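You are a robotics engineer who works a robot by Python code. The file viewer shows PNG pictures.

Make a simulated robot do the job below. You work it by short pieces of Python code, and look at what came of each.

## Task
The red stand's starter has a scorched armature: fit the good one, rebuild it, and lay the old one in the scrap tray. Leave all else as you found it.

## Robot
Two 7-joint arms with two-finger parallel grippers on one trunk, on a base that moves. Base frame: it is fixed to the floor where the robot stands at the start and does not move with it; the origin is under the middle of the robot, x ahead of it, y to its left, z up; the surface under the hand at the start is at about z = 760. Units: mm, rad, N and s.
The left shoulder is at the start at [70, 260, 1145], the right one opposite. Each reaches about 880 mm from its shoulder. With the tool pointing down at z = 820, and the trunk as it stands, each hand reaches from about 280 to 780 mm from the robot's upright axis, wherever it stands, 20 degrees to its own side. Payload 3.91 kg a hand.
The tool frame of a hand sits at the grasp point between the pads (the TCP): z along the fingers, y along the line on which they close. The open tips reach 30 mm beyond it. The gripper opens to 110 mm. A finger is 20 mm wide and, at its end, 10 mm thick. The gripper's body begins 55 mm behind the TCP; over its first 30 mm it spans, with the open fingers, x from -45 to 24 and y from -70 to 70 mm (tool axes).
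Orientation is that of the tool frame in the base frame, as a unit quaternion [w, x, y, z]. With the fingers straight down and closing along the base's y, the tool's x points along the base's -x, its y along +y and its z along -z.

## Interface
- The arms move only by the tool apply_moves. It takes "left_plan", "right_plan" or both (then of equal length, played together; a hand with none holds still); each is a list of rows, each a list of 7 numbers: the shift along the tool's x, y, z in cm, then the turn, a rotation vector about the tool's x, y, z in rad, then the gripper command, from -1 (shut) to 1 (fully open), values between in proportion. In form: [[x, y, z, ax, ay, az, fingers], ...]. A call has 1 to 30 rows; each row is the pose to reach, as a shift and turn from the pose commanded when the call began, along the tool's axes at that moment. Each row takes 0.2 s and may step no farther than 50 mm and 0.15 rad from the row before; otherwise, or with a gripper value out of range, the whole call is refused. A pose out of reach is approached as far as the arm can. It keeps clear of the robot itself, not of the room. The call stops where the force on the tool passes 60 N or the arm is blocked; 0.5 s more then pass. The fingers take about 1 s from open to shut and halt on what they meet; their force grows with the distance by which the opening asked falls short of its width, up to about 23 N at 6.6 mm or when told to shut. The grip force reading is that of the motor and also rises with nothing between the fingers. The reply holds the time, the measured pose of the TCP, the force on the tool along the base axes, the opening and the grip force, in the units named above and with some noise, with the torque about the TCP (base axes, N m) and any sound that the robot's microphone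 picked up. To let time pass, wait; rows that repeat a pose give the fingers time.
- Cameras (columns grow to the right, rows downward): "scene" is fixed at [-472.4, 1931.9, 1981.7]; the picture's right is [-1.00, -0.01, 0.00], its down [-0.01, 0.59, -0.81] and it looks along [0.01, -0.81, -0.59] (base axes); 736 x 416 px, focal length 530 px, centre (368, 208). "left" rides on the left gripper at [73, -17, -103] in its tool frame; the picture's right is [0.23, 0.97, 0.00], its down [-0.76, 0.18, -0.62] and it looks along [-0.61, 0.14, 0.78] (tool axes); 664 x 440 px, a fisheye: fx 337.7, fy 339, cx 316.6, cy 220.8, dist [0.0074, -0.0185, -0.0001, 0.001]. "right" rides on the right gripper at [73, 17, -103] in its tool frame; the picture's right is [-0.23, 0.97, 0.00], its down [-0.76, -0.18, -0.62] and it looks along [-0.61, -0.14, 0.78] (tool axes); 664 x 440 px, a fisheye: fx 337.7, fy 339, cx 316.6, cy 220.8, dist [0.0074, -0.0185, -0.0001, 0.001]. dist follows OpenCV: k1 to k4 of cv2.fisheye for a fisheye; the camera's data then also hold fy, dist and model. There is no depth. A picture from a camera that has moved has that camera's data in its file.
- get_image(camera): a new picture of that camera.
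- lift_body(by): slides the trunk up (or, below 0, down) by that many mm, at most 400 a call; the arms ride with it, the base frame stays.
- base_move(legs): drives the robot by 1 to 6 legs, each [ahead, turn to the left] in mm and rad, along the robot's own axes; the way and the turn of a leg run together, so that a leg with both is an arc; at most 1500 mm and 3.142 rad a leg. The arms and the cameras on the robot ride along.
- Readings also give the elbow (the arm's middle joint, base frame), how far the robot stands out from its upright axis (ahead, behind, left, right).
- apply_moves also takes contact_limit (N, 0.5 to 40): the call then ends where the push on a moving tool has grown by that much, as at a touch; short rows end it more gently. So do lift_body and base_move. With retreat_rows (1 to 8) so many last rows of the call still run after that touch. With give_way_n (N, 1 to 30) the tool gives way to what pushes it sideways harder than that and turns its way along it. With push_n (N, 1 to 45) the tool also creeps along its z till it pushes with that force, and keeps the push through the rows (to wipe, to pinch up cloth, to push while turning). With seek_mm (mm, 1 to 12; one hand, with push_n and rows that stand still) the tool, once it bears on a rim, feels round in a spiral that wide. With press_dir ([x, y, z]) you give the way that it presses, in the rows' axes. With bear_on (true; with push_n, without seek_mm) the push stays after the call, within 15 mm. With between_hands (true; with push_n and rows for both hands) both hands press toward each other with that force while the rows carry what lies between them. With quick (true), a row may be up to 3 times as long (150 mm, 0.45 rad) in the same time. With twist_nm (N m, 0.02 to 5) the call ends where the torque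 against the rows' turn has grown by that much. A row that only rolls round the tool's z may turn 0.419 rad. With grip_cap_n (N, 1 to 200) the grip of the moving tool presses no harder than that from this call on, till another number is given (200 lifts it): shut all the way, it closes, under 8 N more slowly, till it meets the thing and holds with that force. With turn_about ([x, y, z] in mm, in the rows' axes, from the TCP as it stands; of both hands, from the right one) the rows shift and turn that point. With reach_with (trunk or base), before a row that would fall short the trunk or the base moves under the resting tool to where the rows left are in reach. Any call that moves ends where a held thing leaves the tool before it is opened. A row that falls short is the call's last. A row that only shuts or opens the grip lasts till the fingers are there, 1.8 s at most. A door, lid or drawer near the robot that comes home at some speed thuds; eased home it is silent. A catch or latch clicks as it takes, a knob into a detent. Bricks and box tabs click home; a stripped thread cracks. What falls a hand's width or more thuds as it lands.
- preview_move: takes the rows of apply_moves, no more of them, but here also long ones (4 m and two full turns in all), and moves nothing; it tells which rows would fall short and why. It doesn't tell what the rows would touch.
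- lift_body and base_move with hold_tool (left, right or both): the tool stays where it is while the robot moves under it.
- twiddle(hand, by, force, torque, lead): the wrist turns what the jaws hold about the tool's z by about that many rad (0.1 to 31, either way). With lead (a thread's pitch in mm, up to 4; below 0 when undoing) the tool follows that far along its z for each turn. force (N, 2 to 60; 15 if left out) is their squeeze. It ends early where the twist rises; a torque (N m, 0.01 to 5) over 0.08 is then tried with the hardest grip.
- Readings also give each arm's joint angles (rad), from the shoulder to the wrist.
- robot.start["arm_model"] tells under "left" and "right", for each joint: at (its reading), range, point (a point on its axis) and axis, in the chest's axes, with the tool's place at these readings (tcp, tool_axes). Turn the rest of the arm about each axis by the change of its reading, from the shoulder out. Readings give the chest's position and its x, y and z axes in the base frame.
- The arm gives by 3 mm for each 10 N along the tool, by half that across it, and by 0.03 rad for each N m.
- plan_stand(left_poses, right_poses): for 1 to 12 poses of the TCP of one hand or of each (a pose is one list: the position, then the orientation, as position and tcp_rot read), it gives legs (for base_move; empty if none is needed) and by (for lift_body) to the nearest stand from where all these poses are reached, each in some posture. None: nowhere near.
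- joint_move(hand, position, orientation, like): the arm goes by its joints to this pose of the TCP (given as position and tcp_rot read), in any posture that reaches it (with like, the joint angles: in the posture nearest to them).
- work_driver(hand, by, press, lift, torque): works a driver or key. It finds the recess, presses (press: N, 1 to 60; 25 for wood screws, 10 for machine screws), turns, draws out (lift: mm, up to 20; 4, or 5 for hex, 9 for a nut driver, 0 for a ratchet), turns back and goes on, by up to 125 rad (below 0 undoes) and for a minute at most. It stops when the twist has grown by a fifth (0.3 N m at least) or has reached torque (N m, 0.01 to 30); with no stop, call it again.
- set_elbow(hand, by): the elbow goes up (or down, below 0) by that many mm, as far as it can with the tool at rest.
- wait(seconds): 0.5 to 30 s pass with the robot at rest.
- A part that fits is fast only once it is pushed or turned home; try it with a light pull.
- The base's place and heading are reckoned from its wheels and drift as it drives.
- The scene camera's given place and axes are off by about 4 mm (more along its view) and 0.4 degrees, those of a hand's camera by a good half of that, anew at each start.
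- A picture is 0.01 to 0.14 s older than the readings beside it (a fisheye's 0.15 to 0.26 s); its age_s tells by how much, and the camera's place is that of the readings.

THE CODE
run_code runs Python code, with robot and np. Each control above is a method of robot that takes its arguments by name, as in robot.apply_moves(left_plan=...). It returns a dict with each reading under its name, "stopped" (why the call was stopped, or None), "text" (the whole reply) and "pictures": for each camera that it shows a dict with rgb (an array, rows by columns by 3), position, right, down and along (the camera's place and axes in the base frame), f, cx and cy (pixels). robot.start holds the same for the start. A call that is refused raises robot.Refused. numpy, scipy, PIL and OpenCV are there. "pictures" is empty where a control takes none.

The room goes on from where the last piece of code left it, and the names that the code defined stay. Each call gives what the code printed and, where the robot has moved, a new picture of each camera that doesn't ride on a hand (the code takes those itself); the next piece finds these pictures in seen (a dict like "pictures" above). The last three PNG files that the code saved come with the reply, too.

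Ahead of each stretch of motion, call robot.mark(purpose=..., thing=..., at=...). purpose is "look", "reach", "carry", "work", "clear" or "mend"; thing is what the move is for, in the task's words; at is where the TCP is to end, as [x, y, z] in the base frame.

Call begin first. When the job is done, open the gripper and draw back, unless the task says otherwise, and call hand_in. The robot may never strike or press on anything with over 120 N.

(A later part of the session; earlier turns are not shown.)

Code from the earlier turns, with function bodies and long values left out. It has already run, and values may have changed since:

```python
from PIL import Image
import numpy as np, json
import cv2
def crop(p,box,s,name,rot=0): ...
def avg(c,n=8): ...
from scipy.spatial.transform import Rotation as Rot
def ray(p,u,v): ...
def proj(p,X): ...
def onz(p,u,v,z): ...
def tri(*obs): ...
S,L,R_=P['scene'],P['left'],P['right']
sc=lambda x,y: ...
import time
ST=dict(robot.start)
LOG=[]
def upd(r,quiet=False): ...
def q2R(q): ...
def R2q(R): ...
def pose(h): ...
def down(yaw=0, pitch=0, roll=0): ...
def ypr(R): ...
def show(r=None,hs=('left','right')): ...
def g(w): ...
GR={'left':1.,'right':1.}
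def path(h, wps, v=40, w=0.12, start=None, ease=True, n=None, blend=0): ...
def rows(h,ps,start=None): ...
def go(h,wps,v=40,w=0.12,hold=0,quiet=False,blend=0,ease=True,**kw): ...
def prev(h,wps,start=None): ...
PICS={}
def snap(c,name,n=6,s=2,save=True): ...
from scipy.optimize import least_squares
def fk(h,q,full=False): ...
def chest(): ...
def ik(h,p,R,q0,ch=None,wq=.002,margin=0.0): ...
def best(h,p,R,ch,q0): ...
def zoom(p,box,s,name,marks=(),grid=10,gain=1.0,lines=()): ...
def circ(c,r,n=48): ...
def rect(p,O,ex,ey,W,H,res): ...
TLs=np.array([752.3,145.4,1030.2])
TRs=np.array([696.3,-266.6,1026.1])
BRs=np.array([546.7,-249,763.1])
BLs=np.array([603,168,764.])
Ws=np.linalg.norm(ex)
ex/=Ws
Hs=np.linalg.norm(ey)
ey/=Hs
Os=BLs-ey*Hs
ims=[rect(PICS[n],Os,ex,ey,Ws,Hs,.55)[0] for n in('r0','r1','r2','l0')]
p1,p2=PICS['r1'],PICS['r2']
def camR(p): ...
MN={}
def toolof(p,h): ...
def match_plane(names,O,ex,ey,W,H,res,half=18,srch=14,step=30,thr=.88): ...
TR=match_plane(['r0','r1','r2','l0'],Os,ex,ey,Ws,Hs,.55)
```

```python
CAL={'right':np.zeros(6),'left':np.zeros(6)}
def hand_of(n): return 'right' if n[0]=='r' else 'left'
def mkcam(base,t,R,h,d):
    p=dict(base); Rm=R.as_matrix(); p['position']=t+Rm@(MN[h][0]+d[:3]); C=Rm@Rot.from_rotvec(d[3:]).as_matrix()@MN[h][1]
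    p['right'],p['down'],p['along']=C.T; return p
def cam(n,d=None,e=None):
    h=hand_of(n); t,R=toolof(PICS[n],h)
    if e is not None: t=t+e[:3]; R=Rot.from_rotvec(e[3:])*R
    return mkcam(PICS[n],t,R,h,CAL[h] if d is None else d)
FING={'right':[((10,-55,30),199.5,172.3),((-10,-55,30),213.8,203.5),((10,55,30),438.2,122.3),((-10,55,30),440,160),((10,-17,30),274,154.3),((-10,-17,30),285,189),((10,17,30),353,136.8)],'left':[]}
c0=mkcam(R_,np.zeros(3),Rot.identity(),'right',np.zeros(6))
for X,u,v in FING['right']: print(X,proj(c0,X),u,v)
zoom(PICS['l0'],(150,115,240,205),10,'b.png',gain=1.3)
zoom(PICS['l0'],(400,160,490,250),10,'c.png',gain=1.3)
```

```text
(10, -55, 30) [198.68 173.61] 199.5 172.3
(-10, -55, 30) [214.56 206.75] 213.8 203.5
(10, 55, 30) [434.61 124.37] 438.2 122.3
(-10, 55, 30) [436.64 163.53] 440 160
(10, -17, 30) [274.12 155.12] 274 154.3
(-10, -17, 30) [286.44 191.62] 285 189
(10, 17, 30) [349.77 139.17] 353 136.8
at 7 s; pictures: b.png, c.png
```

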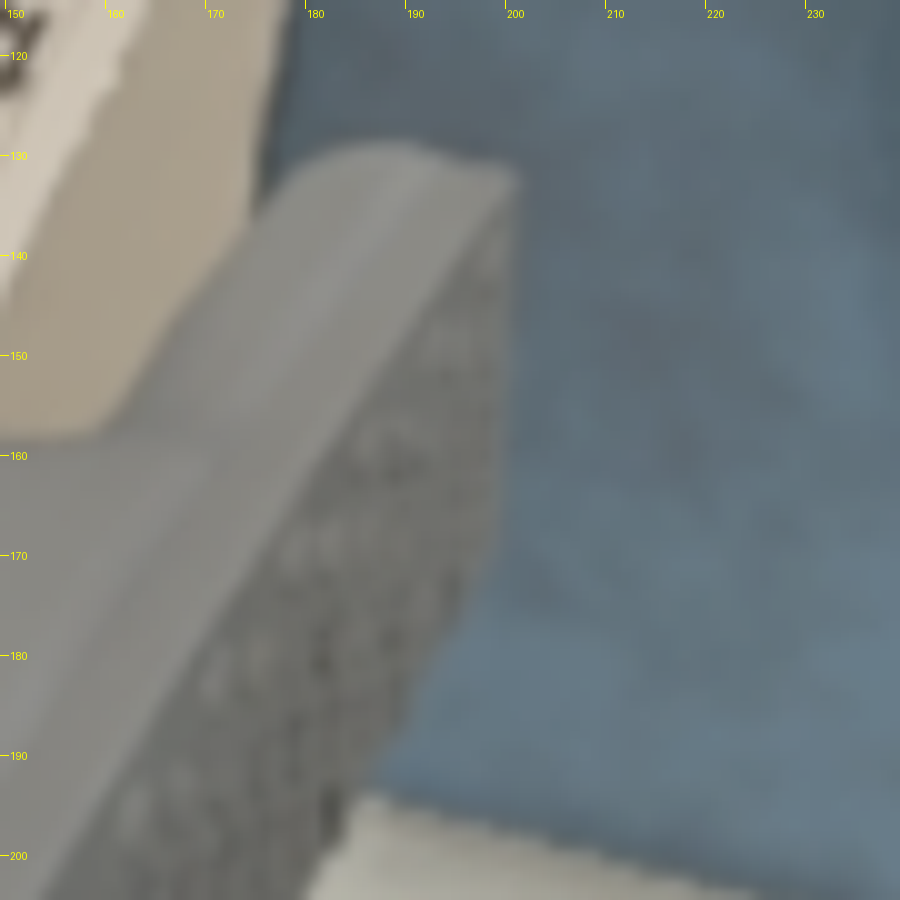

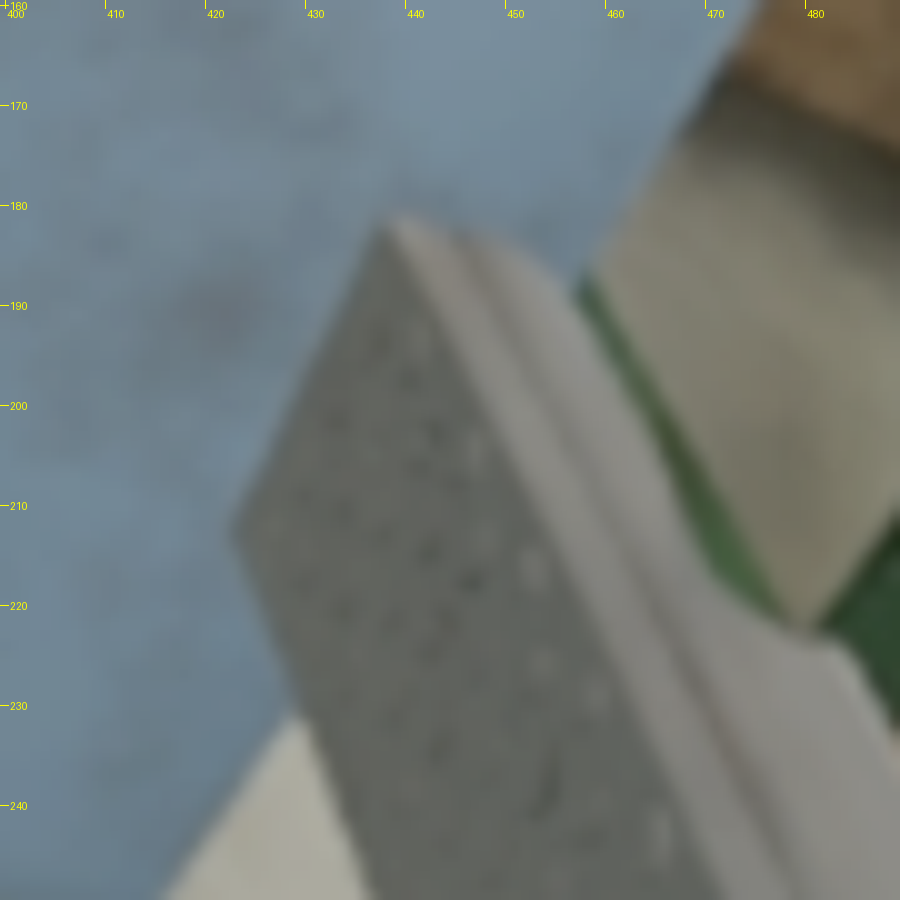

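```python
from scipy.sparse import lil_matrix
FING['left']=[((10,-55,30),201.5,131.2),((-10,-55,30),199,170.5),((10,55,30),438,180.7),((-10,55,30),422.4,212.5)]
NAMED={'stud1':[('r1',397.3,37.8),('r2',312.5,131.8)],'T1':[('r1',324.2,50.5),('r2',261,49)],'T2':[('r1',326.8,71.5),('r2',240.3,61.5)],'bolt':[('r1',324.8,84.3),('r2',227.3,56)],
 'commtip':[('r1',546.5,70.5),('r2',353.5,241),('l0',288,64)],'hole':[('r0',148.5,4),('r1',82,122.5)]}
def ba(sp=.4,sr=.0015,verbose=True):
    tracks=TR+list(NAMED.values()); names=sorted({o[0] for t in tracks for o in t}); nv=len(names)
    X0=np.array([tri(*[(cam(n),u,v) for n,u,v in t])[0] for t in tracks])
    idx={n:[(i,o[1],o[2]) for i,t in enumerate(tracks) for o in t if o[0]==n] for n in names}
    def f(x):
        d={'right':x[:6],'left':x[6:12]}; fg=x[12:15]; E=x[15:15+6*nv].reshape(nv,6); X=x[15+6*nv:].reshape(-1,3); res=[]
        for k,n in enumerate(names):
            c=cam(n,d[hand_of(n)],E[k]); a=np.array(idx[n]); res.append(((proj(c,X[a[:,0].astype(int)])-a[:,1:])/.4).ravel())
        for h in d:
            c=mkcam(R_,np.zeros(3),Rot.identity(),h,d[h])
            for Xf,u,v in FING[h]: res.append((proj(c,(np.sign(Xf[0])*(10+fg[0]),Xf[1]+np.sign(Xf[1])*fg[1],Xf[2]+fg[2]))-(u,v))/.6)
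            res.append(d[h]/np.r_[[1.5]*3,[.004]*3])
        res.append(fg/[1,1,.5]); res.append((E/np.r_[[sp]*3,[sr]*3]).ravel())
        return np.concatenate(res)
    x0=np.r_[CAL['right'],CAL['left'],0,0,0,np.zeros(6*nv),X0.ravel()]
    s=least_squares(f,x0,loss='soft_l1',f_scale=2,x_scale='jac',max_nfev=15); x=s.x
    CAL['right']=x[:6]; CAL['left']=x[6:12]; E=dict(zip(names,x[15:15+6*nv].reshape(nv,6))); X=x[15+6*nv:].reshape(-1,3)
    if verbose:
        print('rms',np.sqrt(np.mean(s.fun**2)),'fing',x[12:15])
        for h in CAL: print(h,CAL[h][:3],np.degrees(CAL[h][3:]))
        for n in names: print(n,E[n][:3],np.degrees(E[n][3:]))
        for k,Xi in zip(NAMED,X[len(TR):]): print(k,Xi)
    return E,dict(zip(NAMED,X[len(TR):])),X[:len(TR)]
t0=time.time(); EE,PT,XS=ba(); print(time.time()-t0)
```

```text
rms 0.3486076574469102 fing [-0.35  0.73 -0.05]
right [-0.77 -0.65  0.09] [ 0.12 -0.14 -0.04]
left [ 2.37 -2.03  0.42] [0.06 0.16 0.12]
l0 [-0.07 -0.04  0.01] [-0.   -0.   -0.01]
r0 [-0.13 -0.41 -0.4 ] [-0.05  0.03 -0.08]
r1 [ 0.65  0.32 -0.03] [ 0.03 -0.2   0.11]
r2 [-0.34  0.12  0.43] [-0.07  0.04  0.02]
stud1 [ 439.23   27.68 1049.65]
T1 [461.87 -19.46 926.32]
T2 [481.7  -21.49 931.92]
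bolt [538.61 -32.56 771.7 ]
commtip [551.15 316.06 798.97]
hole [ 464.24 -415.49  816.37]
15.87065863609314
at 7 s; pictures: none, as the robot has not moved
```

```python
def C(n): return cam(n,None,EE.get(n))
c2=C('r2'); c1=C('r1')
H=np.array([onz(c2,u,v,1048.5) for u,v in[(305.5,121.8),(320,121.8),(325.8,132),(319,142),(306,142),(299.3,132)]]); hc=H.mean(0); print(hc)
for x in H: print(np.linalg.norm(x-hc).round(2),np.degrees(np.arctan2(*(x-hc)[1::-1]))%60)
# cap rim: edge points in both views
def fitcirc(obs,x0,fixz=None):
    def f(x):
        z=x[3] if fixz is None else fixz
        return np.array([np.linalg.norm(onz(c,u,v,z)[:2]-x[:2])-x[2] for c,u,v in obs])
    s=least_squares(f,x0); return s.x,np.sqrt(np.mean(s.fun**2))
a1=lambda x,y:(290+x/7-.5,y/7-.5); a2=lambda x,y:(205+x/5-.5,y/5-.5)
rim1=[a1(*q) for q in[(1332,590),(1300,440),(1230,330),(1290,770),(1240,860),(940,985),(800,955),(700,890),(610,760),(580,640),(620,470)]]
rim2=[a2(*q) for q in[(657,880),(630,770),(630,990),(560,1078),(420,1133),(68,870),(85,770),(200,650),(330,620),(100,985)]]
print(fitcirc([(c1,*q) for q in rim1]+[(c2,*q) for q in rim2],[480,48,40,1040]))
for z in(1040,1045,1050,1055): print(z,onz(c1,*a1(1018,675),z),onz(c2,312.5,131.8,z),onz(c1,397.3,37.8,z))
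snap('scene','s1',save=False); zoom(PICS['s1'],(105,85,175,150),14,'a.png',marks=[PT['stud1']])
```

```text
[ 439.28   28.33 1048.5 ]
7.21 28.919040672517767
7.32 23.201440692733513
7.29 26.948308292944034
7.09 26.977650602224386
7.17 25.479973514634167
7.34 26.55442920653209
(array([ 480.62,   47.59,   39.06, 1035.06]), np.float64(0.40692787512432466))
1040 [ 484.31   49.91 1040.  ] [ 441.35   31.2  1040.  ] [ 441.32   29.43 1040.  ]
1045 [ 482.41   48.45 1045.  ] [ 440.12   29.43 1045.  ] [ 440.42   28.45 1045.  ]
1050 [ 480.52   46.99 1050.  ] [ 438.89   27.67 1050.  ] [ 439.53   27.47 1050.  ]
1055 [ 478.62   45.54 1055.  ] [ 437.66   25.91 1055.  ] [ 438.64   26.49 1055.  ]
at 7 s; pictures: a.png
```

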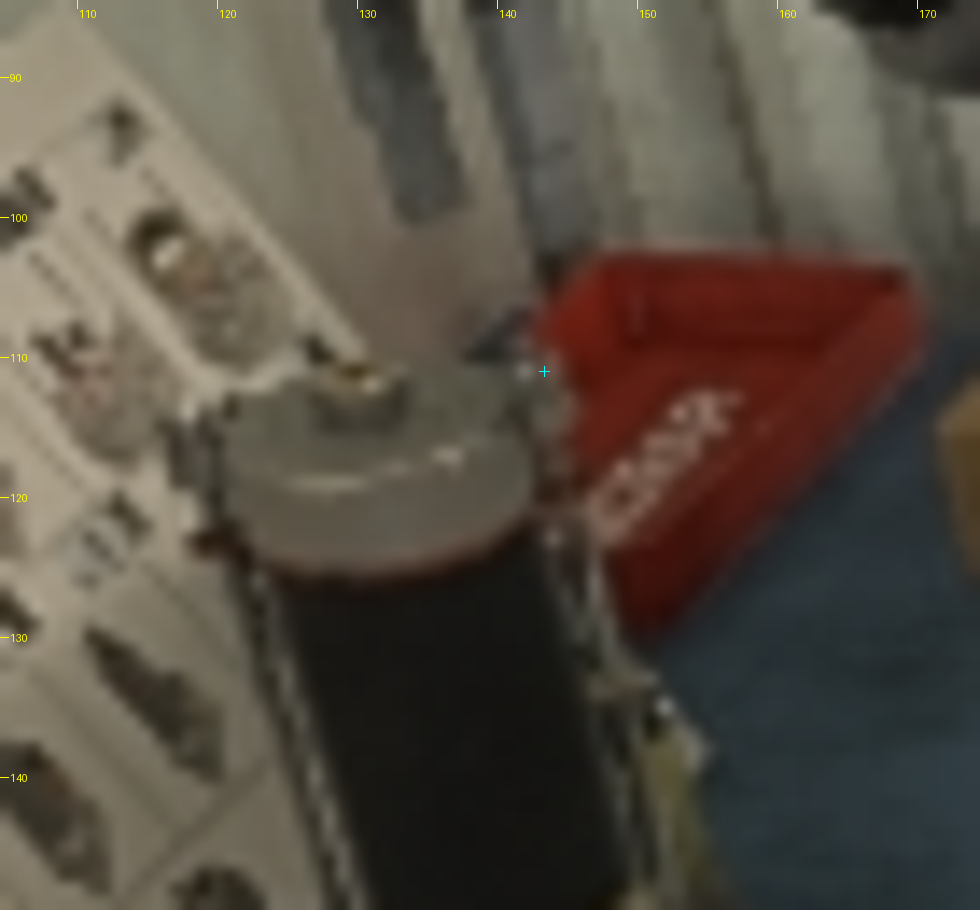

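```python
def rpose(h): return np.array(ST[h+'_position'],float),q2R(ST[h+'_tcp_rot'])
def pose(h): return toolof(robot.get_image(camera=h)['pictures'][h],h)
o,d=ray(c2,312.7,114); top=onz(c2,312.7,121.8,1048.5); t_=((top[:2]-o[:2])@d[:2])/(d[:2]@d[:2]); print('nut bottom z',o[2]+t_*d[2])
robot.mark(purpose='reach',thing='near nut of the starter',at=[439.3,28,1070])
go('right',[((439.3,28,1087),down(86.3),g(26))],v=20)
p=snap('right','r3',save=False); c3=C('r3')
zoom(p,(250,100,390,220),9,'a.png',marks=[PT['stud1']],gain=1.2)
```

```text
nut bottom z 1036.14247079586
t 8.9 stopped: None
r [ 439.31   27.56 1087.07] ypr [86.62  0.17 -0.18] F [-0.9, 0.1, 0.0] T [0.0, 0.03, -0.03] w 29.7 gf 0.1
  | right joints allow a turn about the tool's z of: [1.047, -2.967]
at 9 s; pictures: scene, a.png
```

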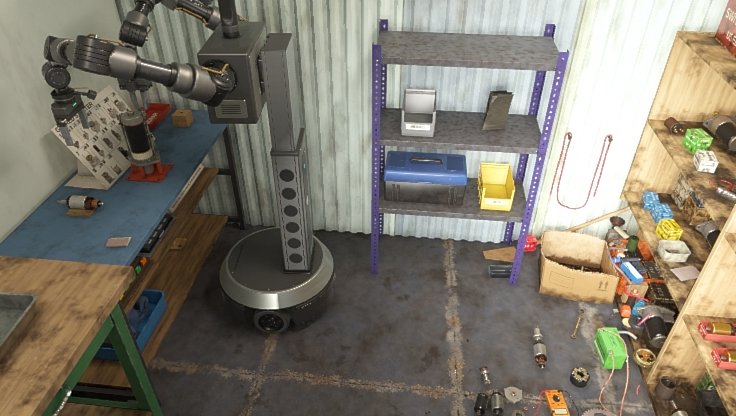

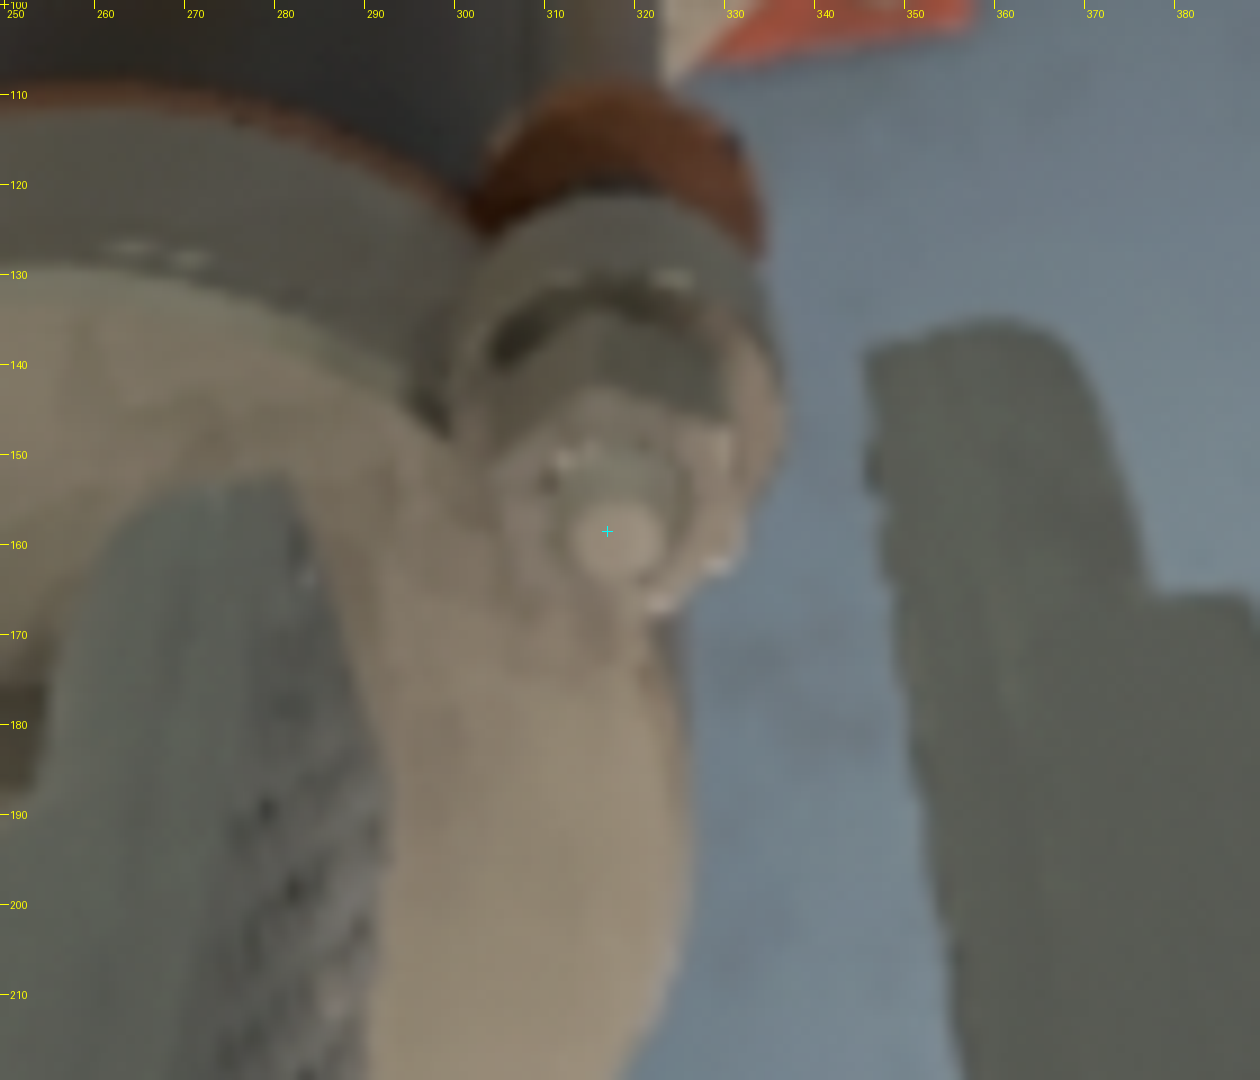

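```python
print(tri((c1,396.8,37.3),(c2,312.6,131.9),(c3,318,155.7)),tri((c2,312.6,131.9),(c3,318,155.7)))
for z in(1044,1046,1048,1050,1052): print(z,onz(c1,396.8,37.3,z),onz(c2,312.6,131.9,z),onz(c3,318,155.7,z),onz(c3,318,160,z))
def zat(c,u,v,xy):
    o,d=ray(c,u,v); t_=((np.array(xy[:2])-o[:2])@d[:2])/(d[:2]@d[:2]); return o+t_*d
top=onz(c3,316,142.5,1047); print(top,zat(c3,316,134,top), zat(c3,318,160,onz(c3,318,155.7,1047)))
print(np.linalg.norm(onz(c3,330.5,147,1047)-onz(c3,304,150.5,1047)))
zoom(PICS['r3'],(130,60,400,270),5,'a.png',lines=[circ((480.6,47.6,1035),39)],gain=1.2)
```

```text
(array([ 439.1,   27.4, 1050. ]), [0.2, 0.4, 0.2]) (array([ 439.7,   28.9, 1046.9]), [0.1, 0.1])
1044 [ 440.24   28.38 1044.  ] [ 440.35   29.87 1044.  ] [ 440.18   30.39 1044.  ] [ 440.85   32.68 1044.  ]
1046 [ 439.89   27.99 1046.  ] [ 439.86   29.16 1046.  ] [ 439.88   29.38 1046.  ] [ 440.54   31.63 1046.  ]
1048 [ 439.53   27.6  1048.  ] [ 439.37   28.46 1048.  ] [ 439.58   28.36 1048.  ] [ 440.24   30.58 1048.  ]
1050 [ 439.18   27.22 1050.  ] [ 438.88   27.75 1050.  ] [ 439.28   27.34 1050.  ] [ 439.93   29.53 1050.  ]
1052 [ 438.82   26.83 1052.  ] [ 438.38   27.04 1052.  ] [ 438.99   26.32 1052.  ] [ 439.62   28.48 1052.  ]
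[ 438.66   21.91 1047.  ] [ 438.71   21.89 1037.36] [ 439.73   28.87 1051.27]
12.593311504712647
at 9 s; pictures: a.png
```

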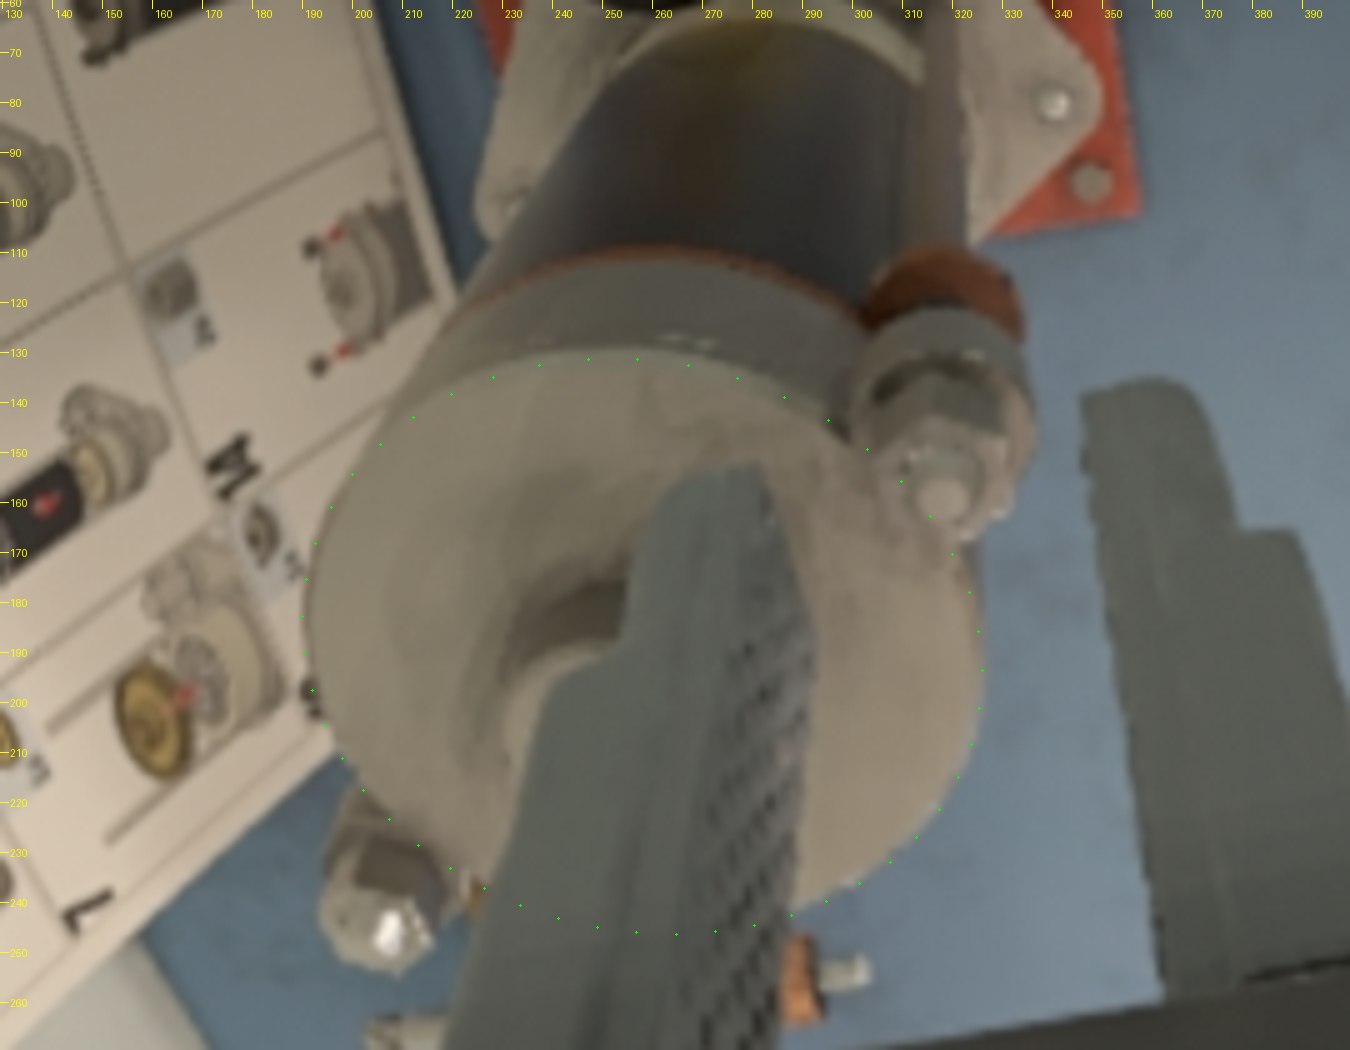

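```python
def seq(h,ps,quiet=False,**kw):
    ps=[(np.array(p,float),R,GR[h] if gr is None else gr) for p,R,gr in ps]
    r=robot.apply_moves(**{h+'_plan':rows(h,ps)},**kw); GR[h]=ps[-1][2]; upd(r,True)
    if not quiet: show(r,(h,))
    return r
Rn=down(86.3)
seq('right',[((439.7,28.8,z),Rn,g(24)) for z in(1082,1077,1074,1072.5,1071,1070,1069,1069,1069)],contact_limit=3)
p=snap('right','r4',save=False); c4=C('r4')
zoom(p,(250,120,390,240),9,'a.png',gain=1.2)
```

```text
t 10.9 stopped: None
r [ 441.12   28.4  1070.49] ypr [86.1   0.07  0.01] F [-0.3, 0.0, 0.9] T [0.01, -0.03, 0.01] w 23.9 gf 0.1
  | right joints allow a turn about the tool's z of: [1.047, -2.793]
at 11 s; pictures: scene, a.png
```

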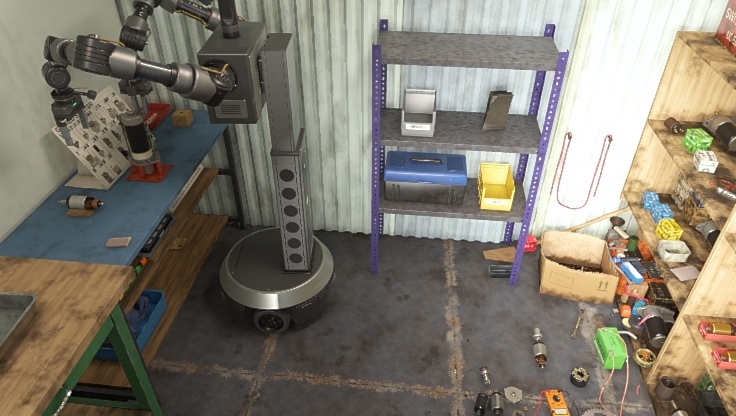

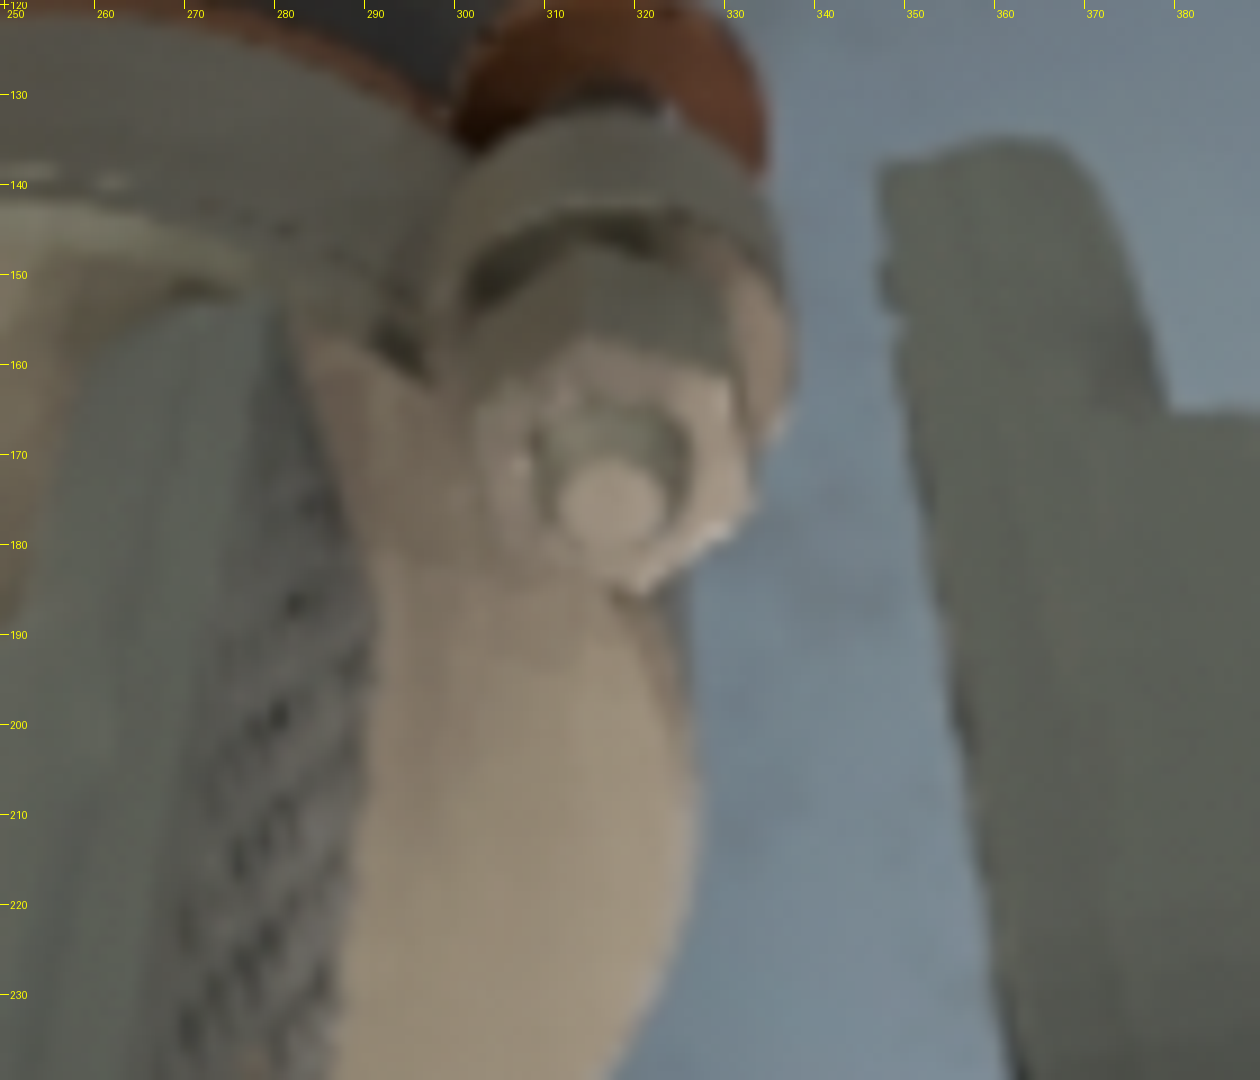

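```python
p=snap('right','r4b',save=False); print(pose('right')[0],rpose('right')[0],p['age_s'])
t,R=pose('right')
mk=[t+R.apply((9.65*a,b*(12+.73),30)) for a in(1,-1) for b in(1,-1)]
zoom(C('r4b'),(250,120,390,240),9,'a.png',gain=1.2,marks=mk)
print(LOG[-1]['text'])
```

```text
[ 441.12   28.4  1070.49] [ 441.6   29.4 1069.7] 0.249
time: 10.9
left_position: [526.9, 350.5, 1136.9]
left_tcp_rot: [0.0, 0.001, 1.0, 0.0]
left_ft_force: [-1.4, -0.8, -0.1]
left_mean force: [-0.07, -0.2, -0.17]
left_ft_torque: [0.03, 0.01, -0.02]
left_grip_width: 110.0
left_gripper_force: 0.1
left_joint angles: [2.276, 0.67, -2.241, 1.73, -1.299, 0.497, 2.513]
left_elbow: [321.8, 478.3, 1436.4]
right_position: [441.6, 29.4, 1069.7]
right_tcp_rot: [0.001, -0.682, 0.731, 0.001]
right_ft_force: [-0.3, 0.0, 0.9]
right_mean force: [-0.09, -0.27, -0.3]
right_ft_torque: [0.01, -0.03, 0.01]
right_grip_width: 23.9
right_gripper_force: 0.1
right_joint angles: [2.161, -0.122, -2.051, 1.794, -0.902, 0.456, 1.995]
right_elbow: [389.3, -186.4, 1448.4]
right joints allow a turn about the tool's z of: [1.047, -2.793]
trunk travel left (down, up): [-759.0, 181.0]
robot x, y, heading: [1.9, 4.4, 0.002]
stands out: [581.0, 284.0, 560.0, 323.0]
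chest position: [-0.3, 0.0, 1249.5]
chest axes: [[1.0, 0.0, -0.0002], [0.0, 1.0, -0.0002], [0.0002, 0.0002, 1.0]]
at 11 s; pictures: a.png
```

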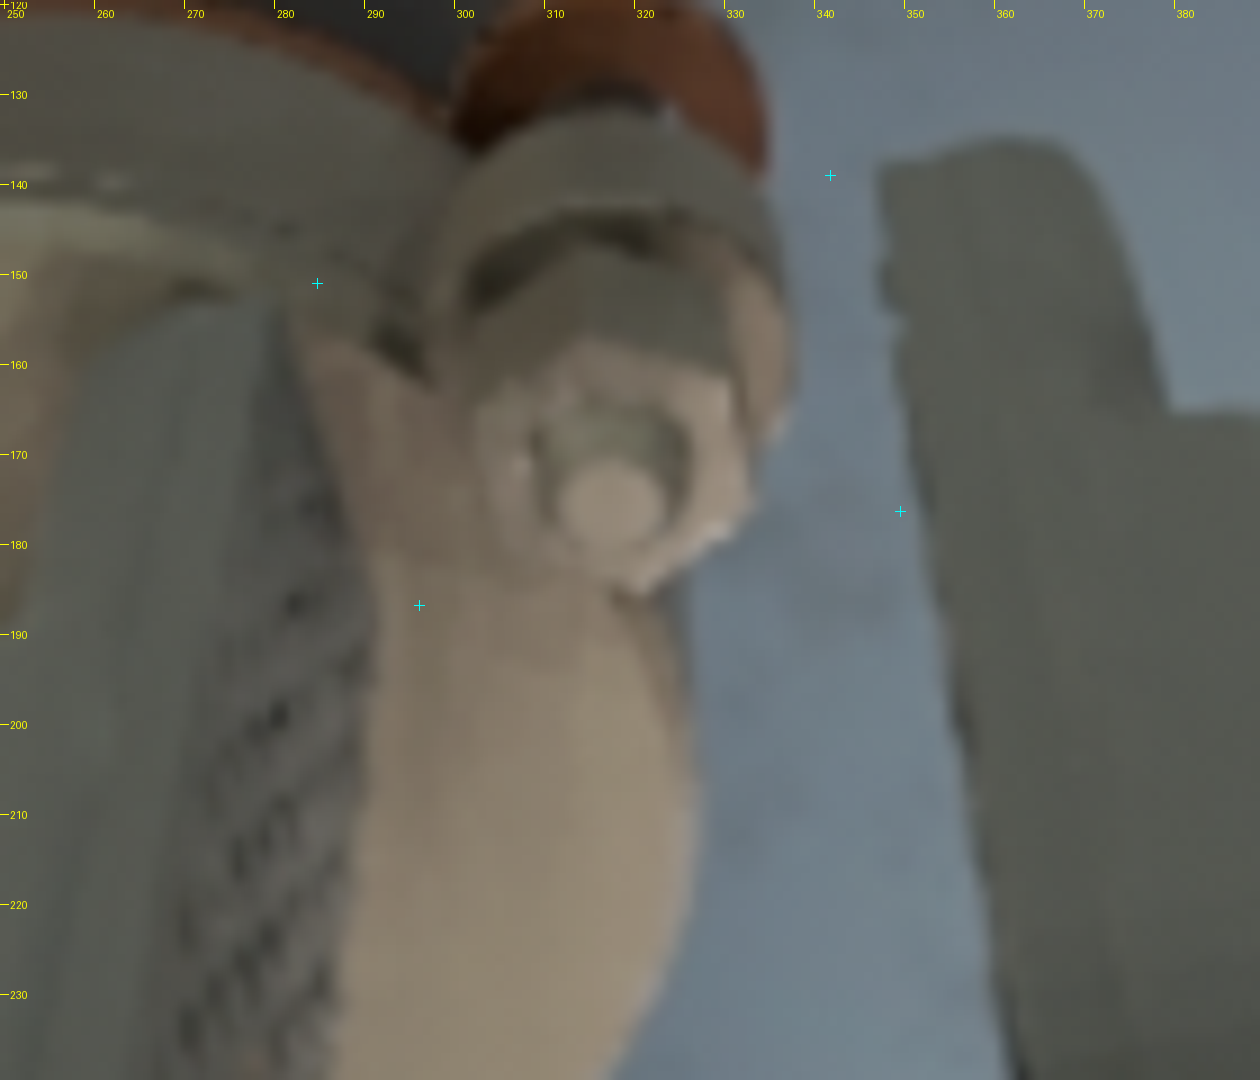

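```python
for z in(1044,1046,1048): print(onz(C('r4b'),317.8,171.3,z))
seq('right',[((439.7,28.8,1069),Rn,gr) for gr in (g(18),-1,-1,-1,-1)])
print(LOG[-1]['right_mean force'])
p=snap('right','r5',save=False); t,R=pose('right')
zoom(C('r5'),(250,120,390,240),9,'a.png',gain=1.2,marks=[t+R.apply((0,0,z)) for z in(20,25,30)])
```

```text
[ 441.72   30.21 1044.  ]
[ 441.38   29.08 1046.  ]
[ 441.05   27.96 1048.  ]
t 12.2 stopped: None
r [ 437.68   29.68 1069.45] ypr [86.64  0.01 -0.13] F [3.8, -0.8, 2.8] T [0.02, -0.08, 0.0] w 13.9 gf 23.1
  | right joints allow a turn about the tool's z of: [1.047, -2.793]
[3.58, -0.27, 2.66]
at 12 s; pictures: scene, a.png
```

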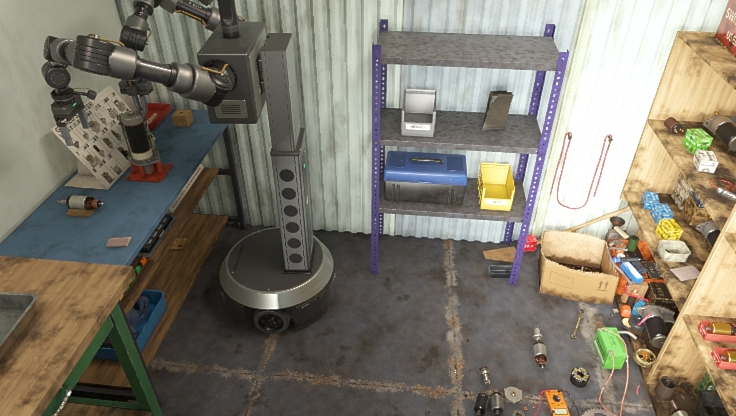

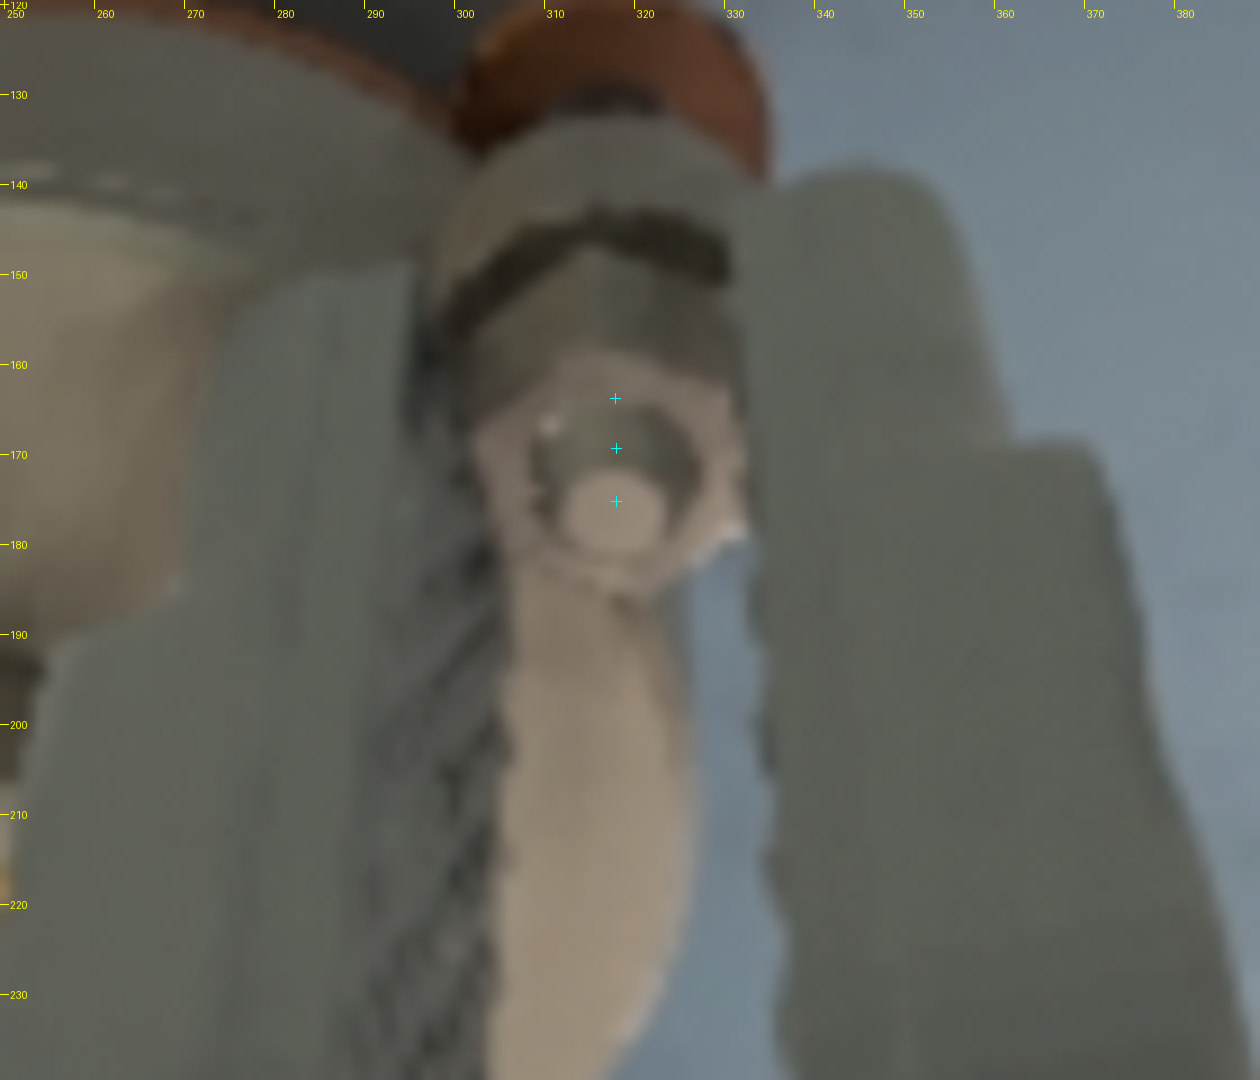

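```python
def cpose(h): return toolof(robot.get_image(camera=h)['pictures'][h],h)
def meas(h):
    a,b=rpose(h),cpose(h); return (a[0]+b[0])/2,Rot.concatenate([a[1],b[1]]).mean()
CMD={'right':[np.array([439.1,29.2,1068.1]),down(86.4),5],'left':[np.array([527.3,350.6,1137.4]),down(0),5]}
def pose(h): return CMD[h][0].copy(),CMD[h][1]
def sync(h,reset=False):
    p,R=meas(h); F=np.array(ST.get(h+'_ft_force'))
    if reset: CMD[h]=[p,R,1]; return
    c=CMD[h]; k=1/(c[2]+1); c[0]=c[0]+k*(p-c[0]); c[1]=c[1]*Rot.from_rotvec(k*(c[1].inv()*R).as_rotvec()); c[2]=min(c[2]+1,5)
def show(r=None,hs=('left','right')):
    if r is not None: print('t',r.get('time'),'stopped:',r.get('stopped'))
    for h in hs:
        p,R=meas(h); print(h[0],'cmd',CMD[h][0],ypr(CMD[h][1]),'meas',p,ypr(R),'F',(r or {}).get(h+'_mean force',ST[h+'_ft_force']),'T',ST[h+'_ft_torque'],'w',ST[h+'_grip_width'],'gf',ST[h+'_gripper_force'],'q',ST[h+'_joint angles'])
    if r is not None:
        for l in r['text'].split('\n'):
            if not l.startswith(('left_','right_','time','trunk travel','robot x','stands out','chest')): print('  |',l)
def run(plans,quiet=False,adapt=True,**kw):
    r=robot.apply_moves(**{h+'_plan':rows(h,ps) for h,ps in plans.items()},**kw); upd(r,True)
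    for h,ps in plans.items():
        GR[h]=ps[-1][2]
        if r['stopped'] or 'out of reach' in r['text'] or 'push_n' in kw or 'give_way_n' in kw: sync(h,True)
        else:
            dist=np.linalg.norm(ps[-1][0]-CMD[h][0]); CMD[h][0]=np.array(ps[-1][0],float); CMD[h][1]=ps[-1][1]
            if adapt and dist>60: CMD[h][2]=min(CMD[h][2],3)
            if adapt and dist>15: sync(h)
    if not quiet: show(r,tuple(plans))
    return r
def seq(h,ps,**kw): return run({h:[(np.array(p,float),R,GR[h] if gr is None else gr) for p,R,gr in ps]},**kw)
def go(h,wps,v=40,w=0.12,hold=0,blend=0,ease=True,**kw):
    ps=path(h,wps,v,w,blend=blend,ease=ease); ps+=[ps[-1]]*hold; assert len(ps)<=30,len(ps)
    return run({h:ps},**kw)
def snap(c,name,n=6,s=2,save=False):
    p=avg(c,n); PICS[name]=p
    if c!='scene':
        m=meas(c); k=CMD[c]; p['est']=(.5*m[0]+.5*k[0],Rot.concatenate([m[1],k[1]]).mean()); p['cmd']=(k[0].copy(),k[1])
    if save: crop(p,(0,0,p['rgb'].shape[1],p['rgb'].shape[0]),s,name+'.png')
    return C(name) if c!='scene' else p
def cam(n,d=None,e=None):
    h=hand_of(n); t,R=PICS[n].get('est') or toolof(PICS[n],h)
    if e is not None: t=t+e[:3]; R=Rot.from_rotvec(e[3:])*R
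    return mkcam(PICS[n],t,R,h,CAL[h] if d is None else d)
robot.mark(purpose='work',thing='near nut of the starter',at=[440.2,29,1070])
seq('right',[((440.2,29,1068.6),pose('right')[1],None)])
r=robot.twiddle(hand='right',by=-6.28,force=20,torque=1.0,lead=-1.25); upd(r,True); show(r,('right',))
c=snap('right','r6'); t,R=PICS['r6']['est']
zoom(c,(250,120,390,240),9,'a.png',gain=1.2,marks=[t+R.apply((0,0,z)) for z in(20,25,30)])
```

```text
t 12.5 stopped: None
r cmd [ 440.2   29.  1068.6] [86.4 -0.   0. ] meas [ 438.93   28.97 1069.21] [86.62  0.04 -0.18] F [1.1, -0.3, 3.6] T [0.02, -0.05, -0.01] w 13.9 gf 23.1 q [2.162, -0.122, -2.049, 1.799, -0.902, 0.45, 1.993]
  | right joints allow a turn about the tool's z of: [1.047, -2.793]
t 48.3 stopped: None
r cmd [ 440.2   29.  1068.6] [86.4 -0.   0. ] meas [ 440.75   28.27 1070.64] [86.71  0.05  0.25] F [-0.24, -0.15, 0.04] T [0.02, -0.01, 0.0] w 23.2 gf 0.0 q [1.866, -0.049, -1.655, 1.724, -1.424, 0.281, 1.84]
  | fingers rolled: -6.283
  | strokes: 4
at 48 s; pictures: scene, a.png
```

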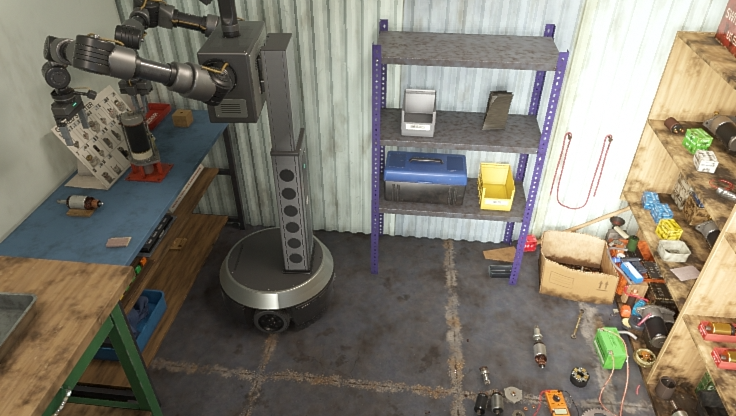

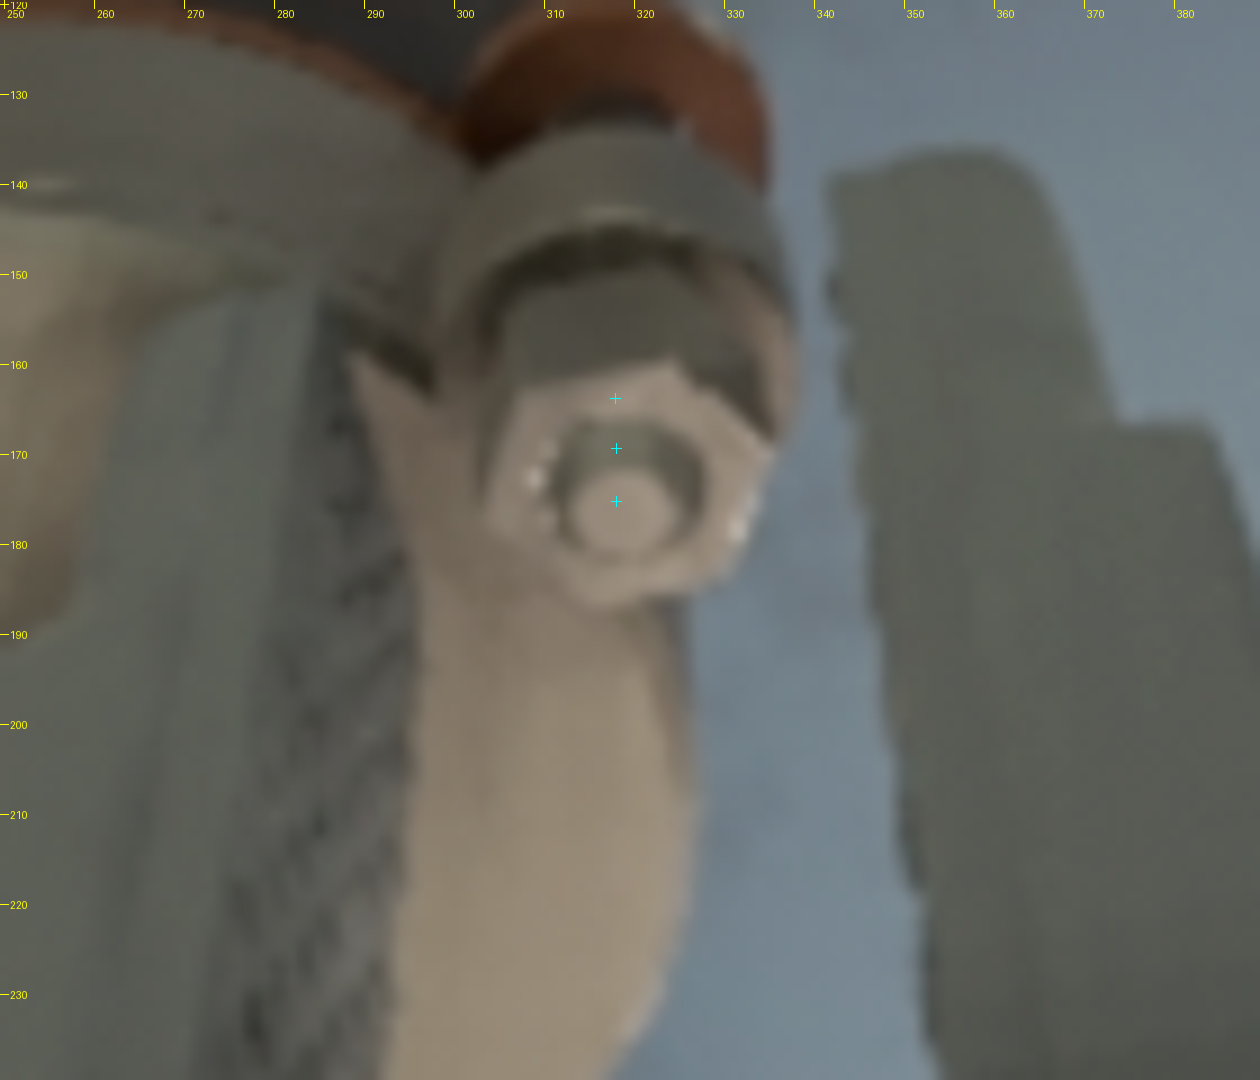

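```python
r=robot.twiddle(hand='right',by=-31,force=15,lead=-1.25); upd(r,True); sync('right',True); show(r,('right',))
c=snap('right','r7'); t,R=PICS['r7']['est']
zoom(c,(250,105,390,225),9,'a.png',gain=1.2,marks=[t+R.apply((0,0,z)) for z in(20,25,30)])
```

```text
t 117.4 stopped: it has come off its thread and is still held
r cmd [ 441.5    28.43 1080.43] [-3.01 -0.55 -0.41] meas [ 441.5    28.43 1080.43] [-3.01 -0.55 -0.41] F [-0.1, 0.1, 0.1] T [-0.01, 0.01, 0.01] w 12.5 gf 13.2 q [2.033, -0.075, -1.848, 1.751, -1.183, 0.408, -2.82]
  | fingers rolled: -20.42
  | strokes: 7
  | stopped: it has come off its thread and is still held
at 117 s; pictures: scene, a.png
```

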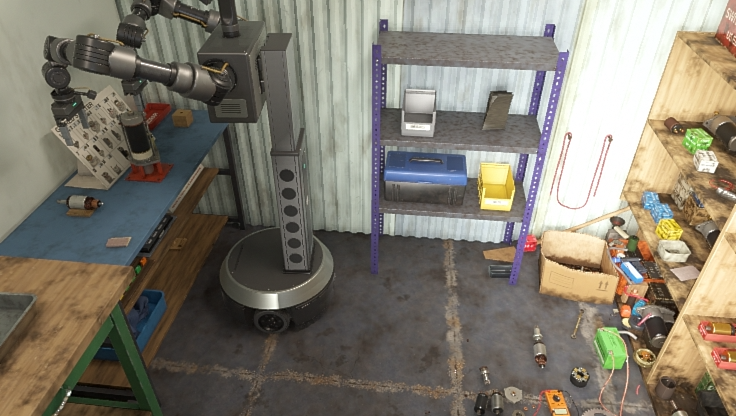

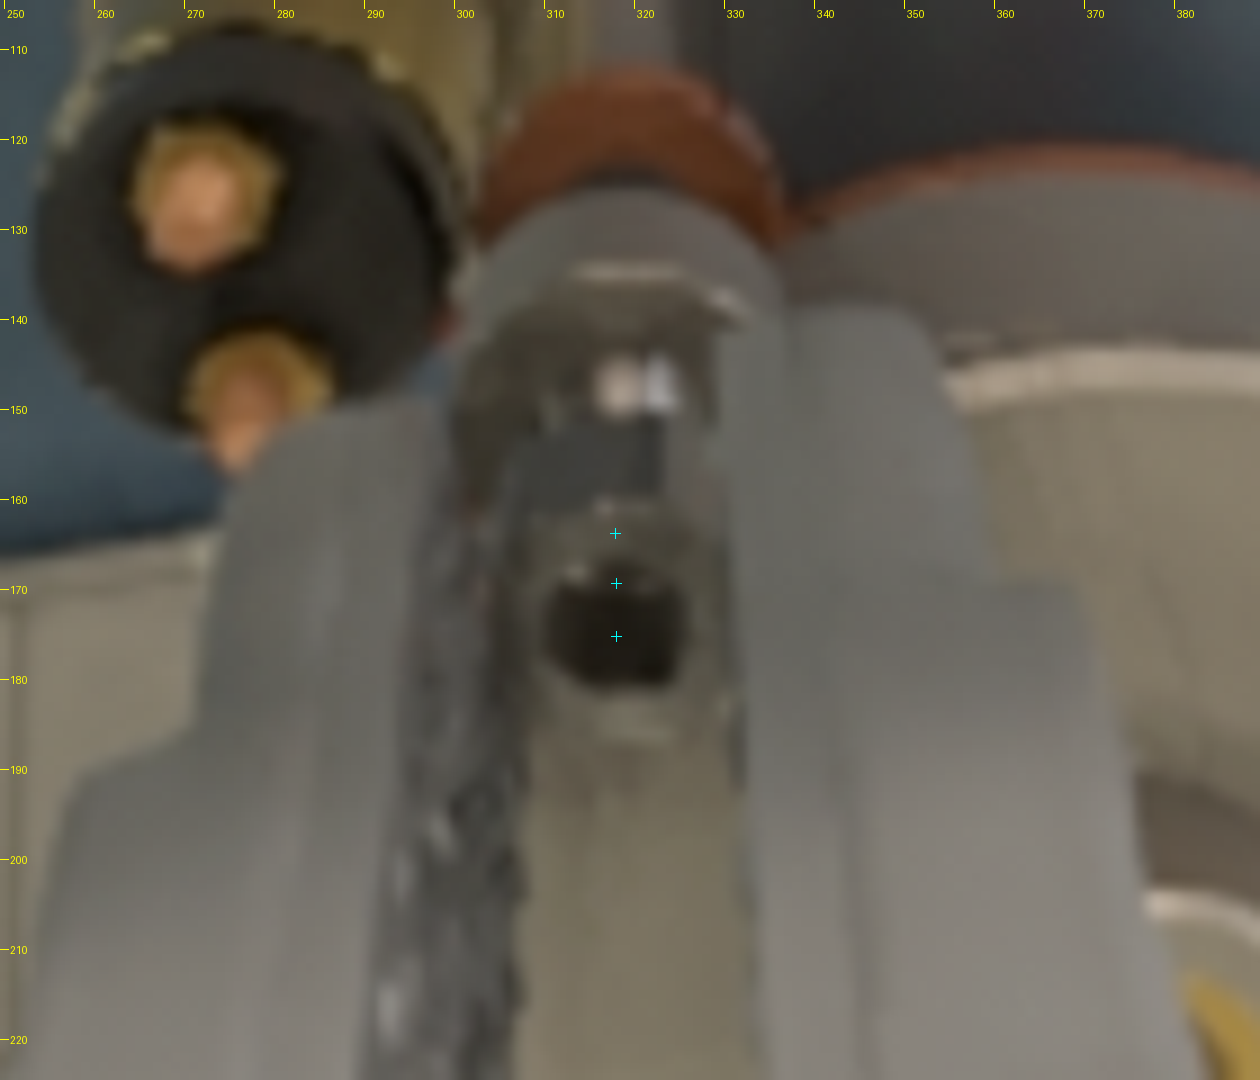

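```python
zoom(C('r7'),(230,60,500,320),5,'a.png',lines=[circ((480.6,47.6,1035),39)],gain=1.1)
crop(PICS['r7'],(0,0,664,440),2,'b.png')
zoom(C('r6'),(150,100,360,290),6,'c.png',lines=[circ((480.6,47.6,1035),39)],gain=1.1)
```

```text
at 117 s; pictures: a.png, b.png, c.png
```

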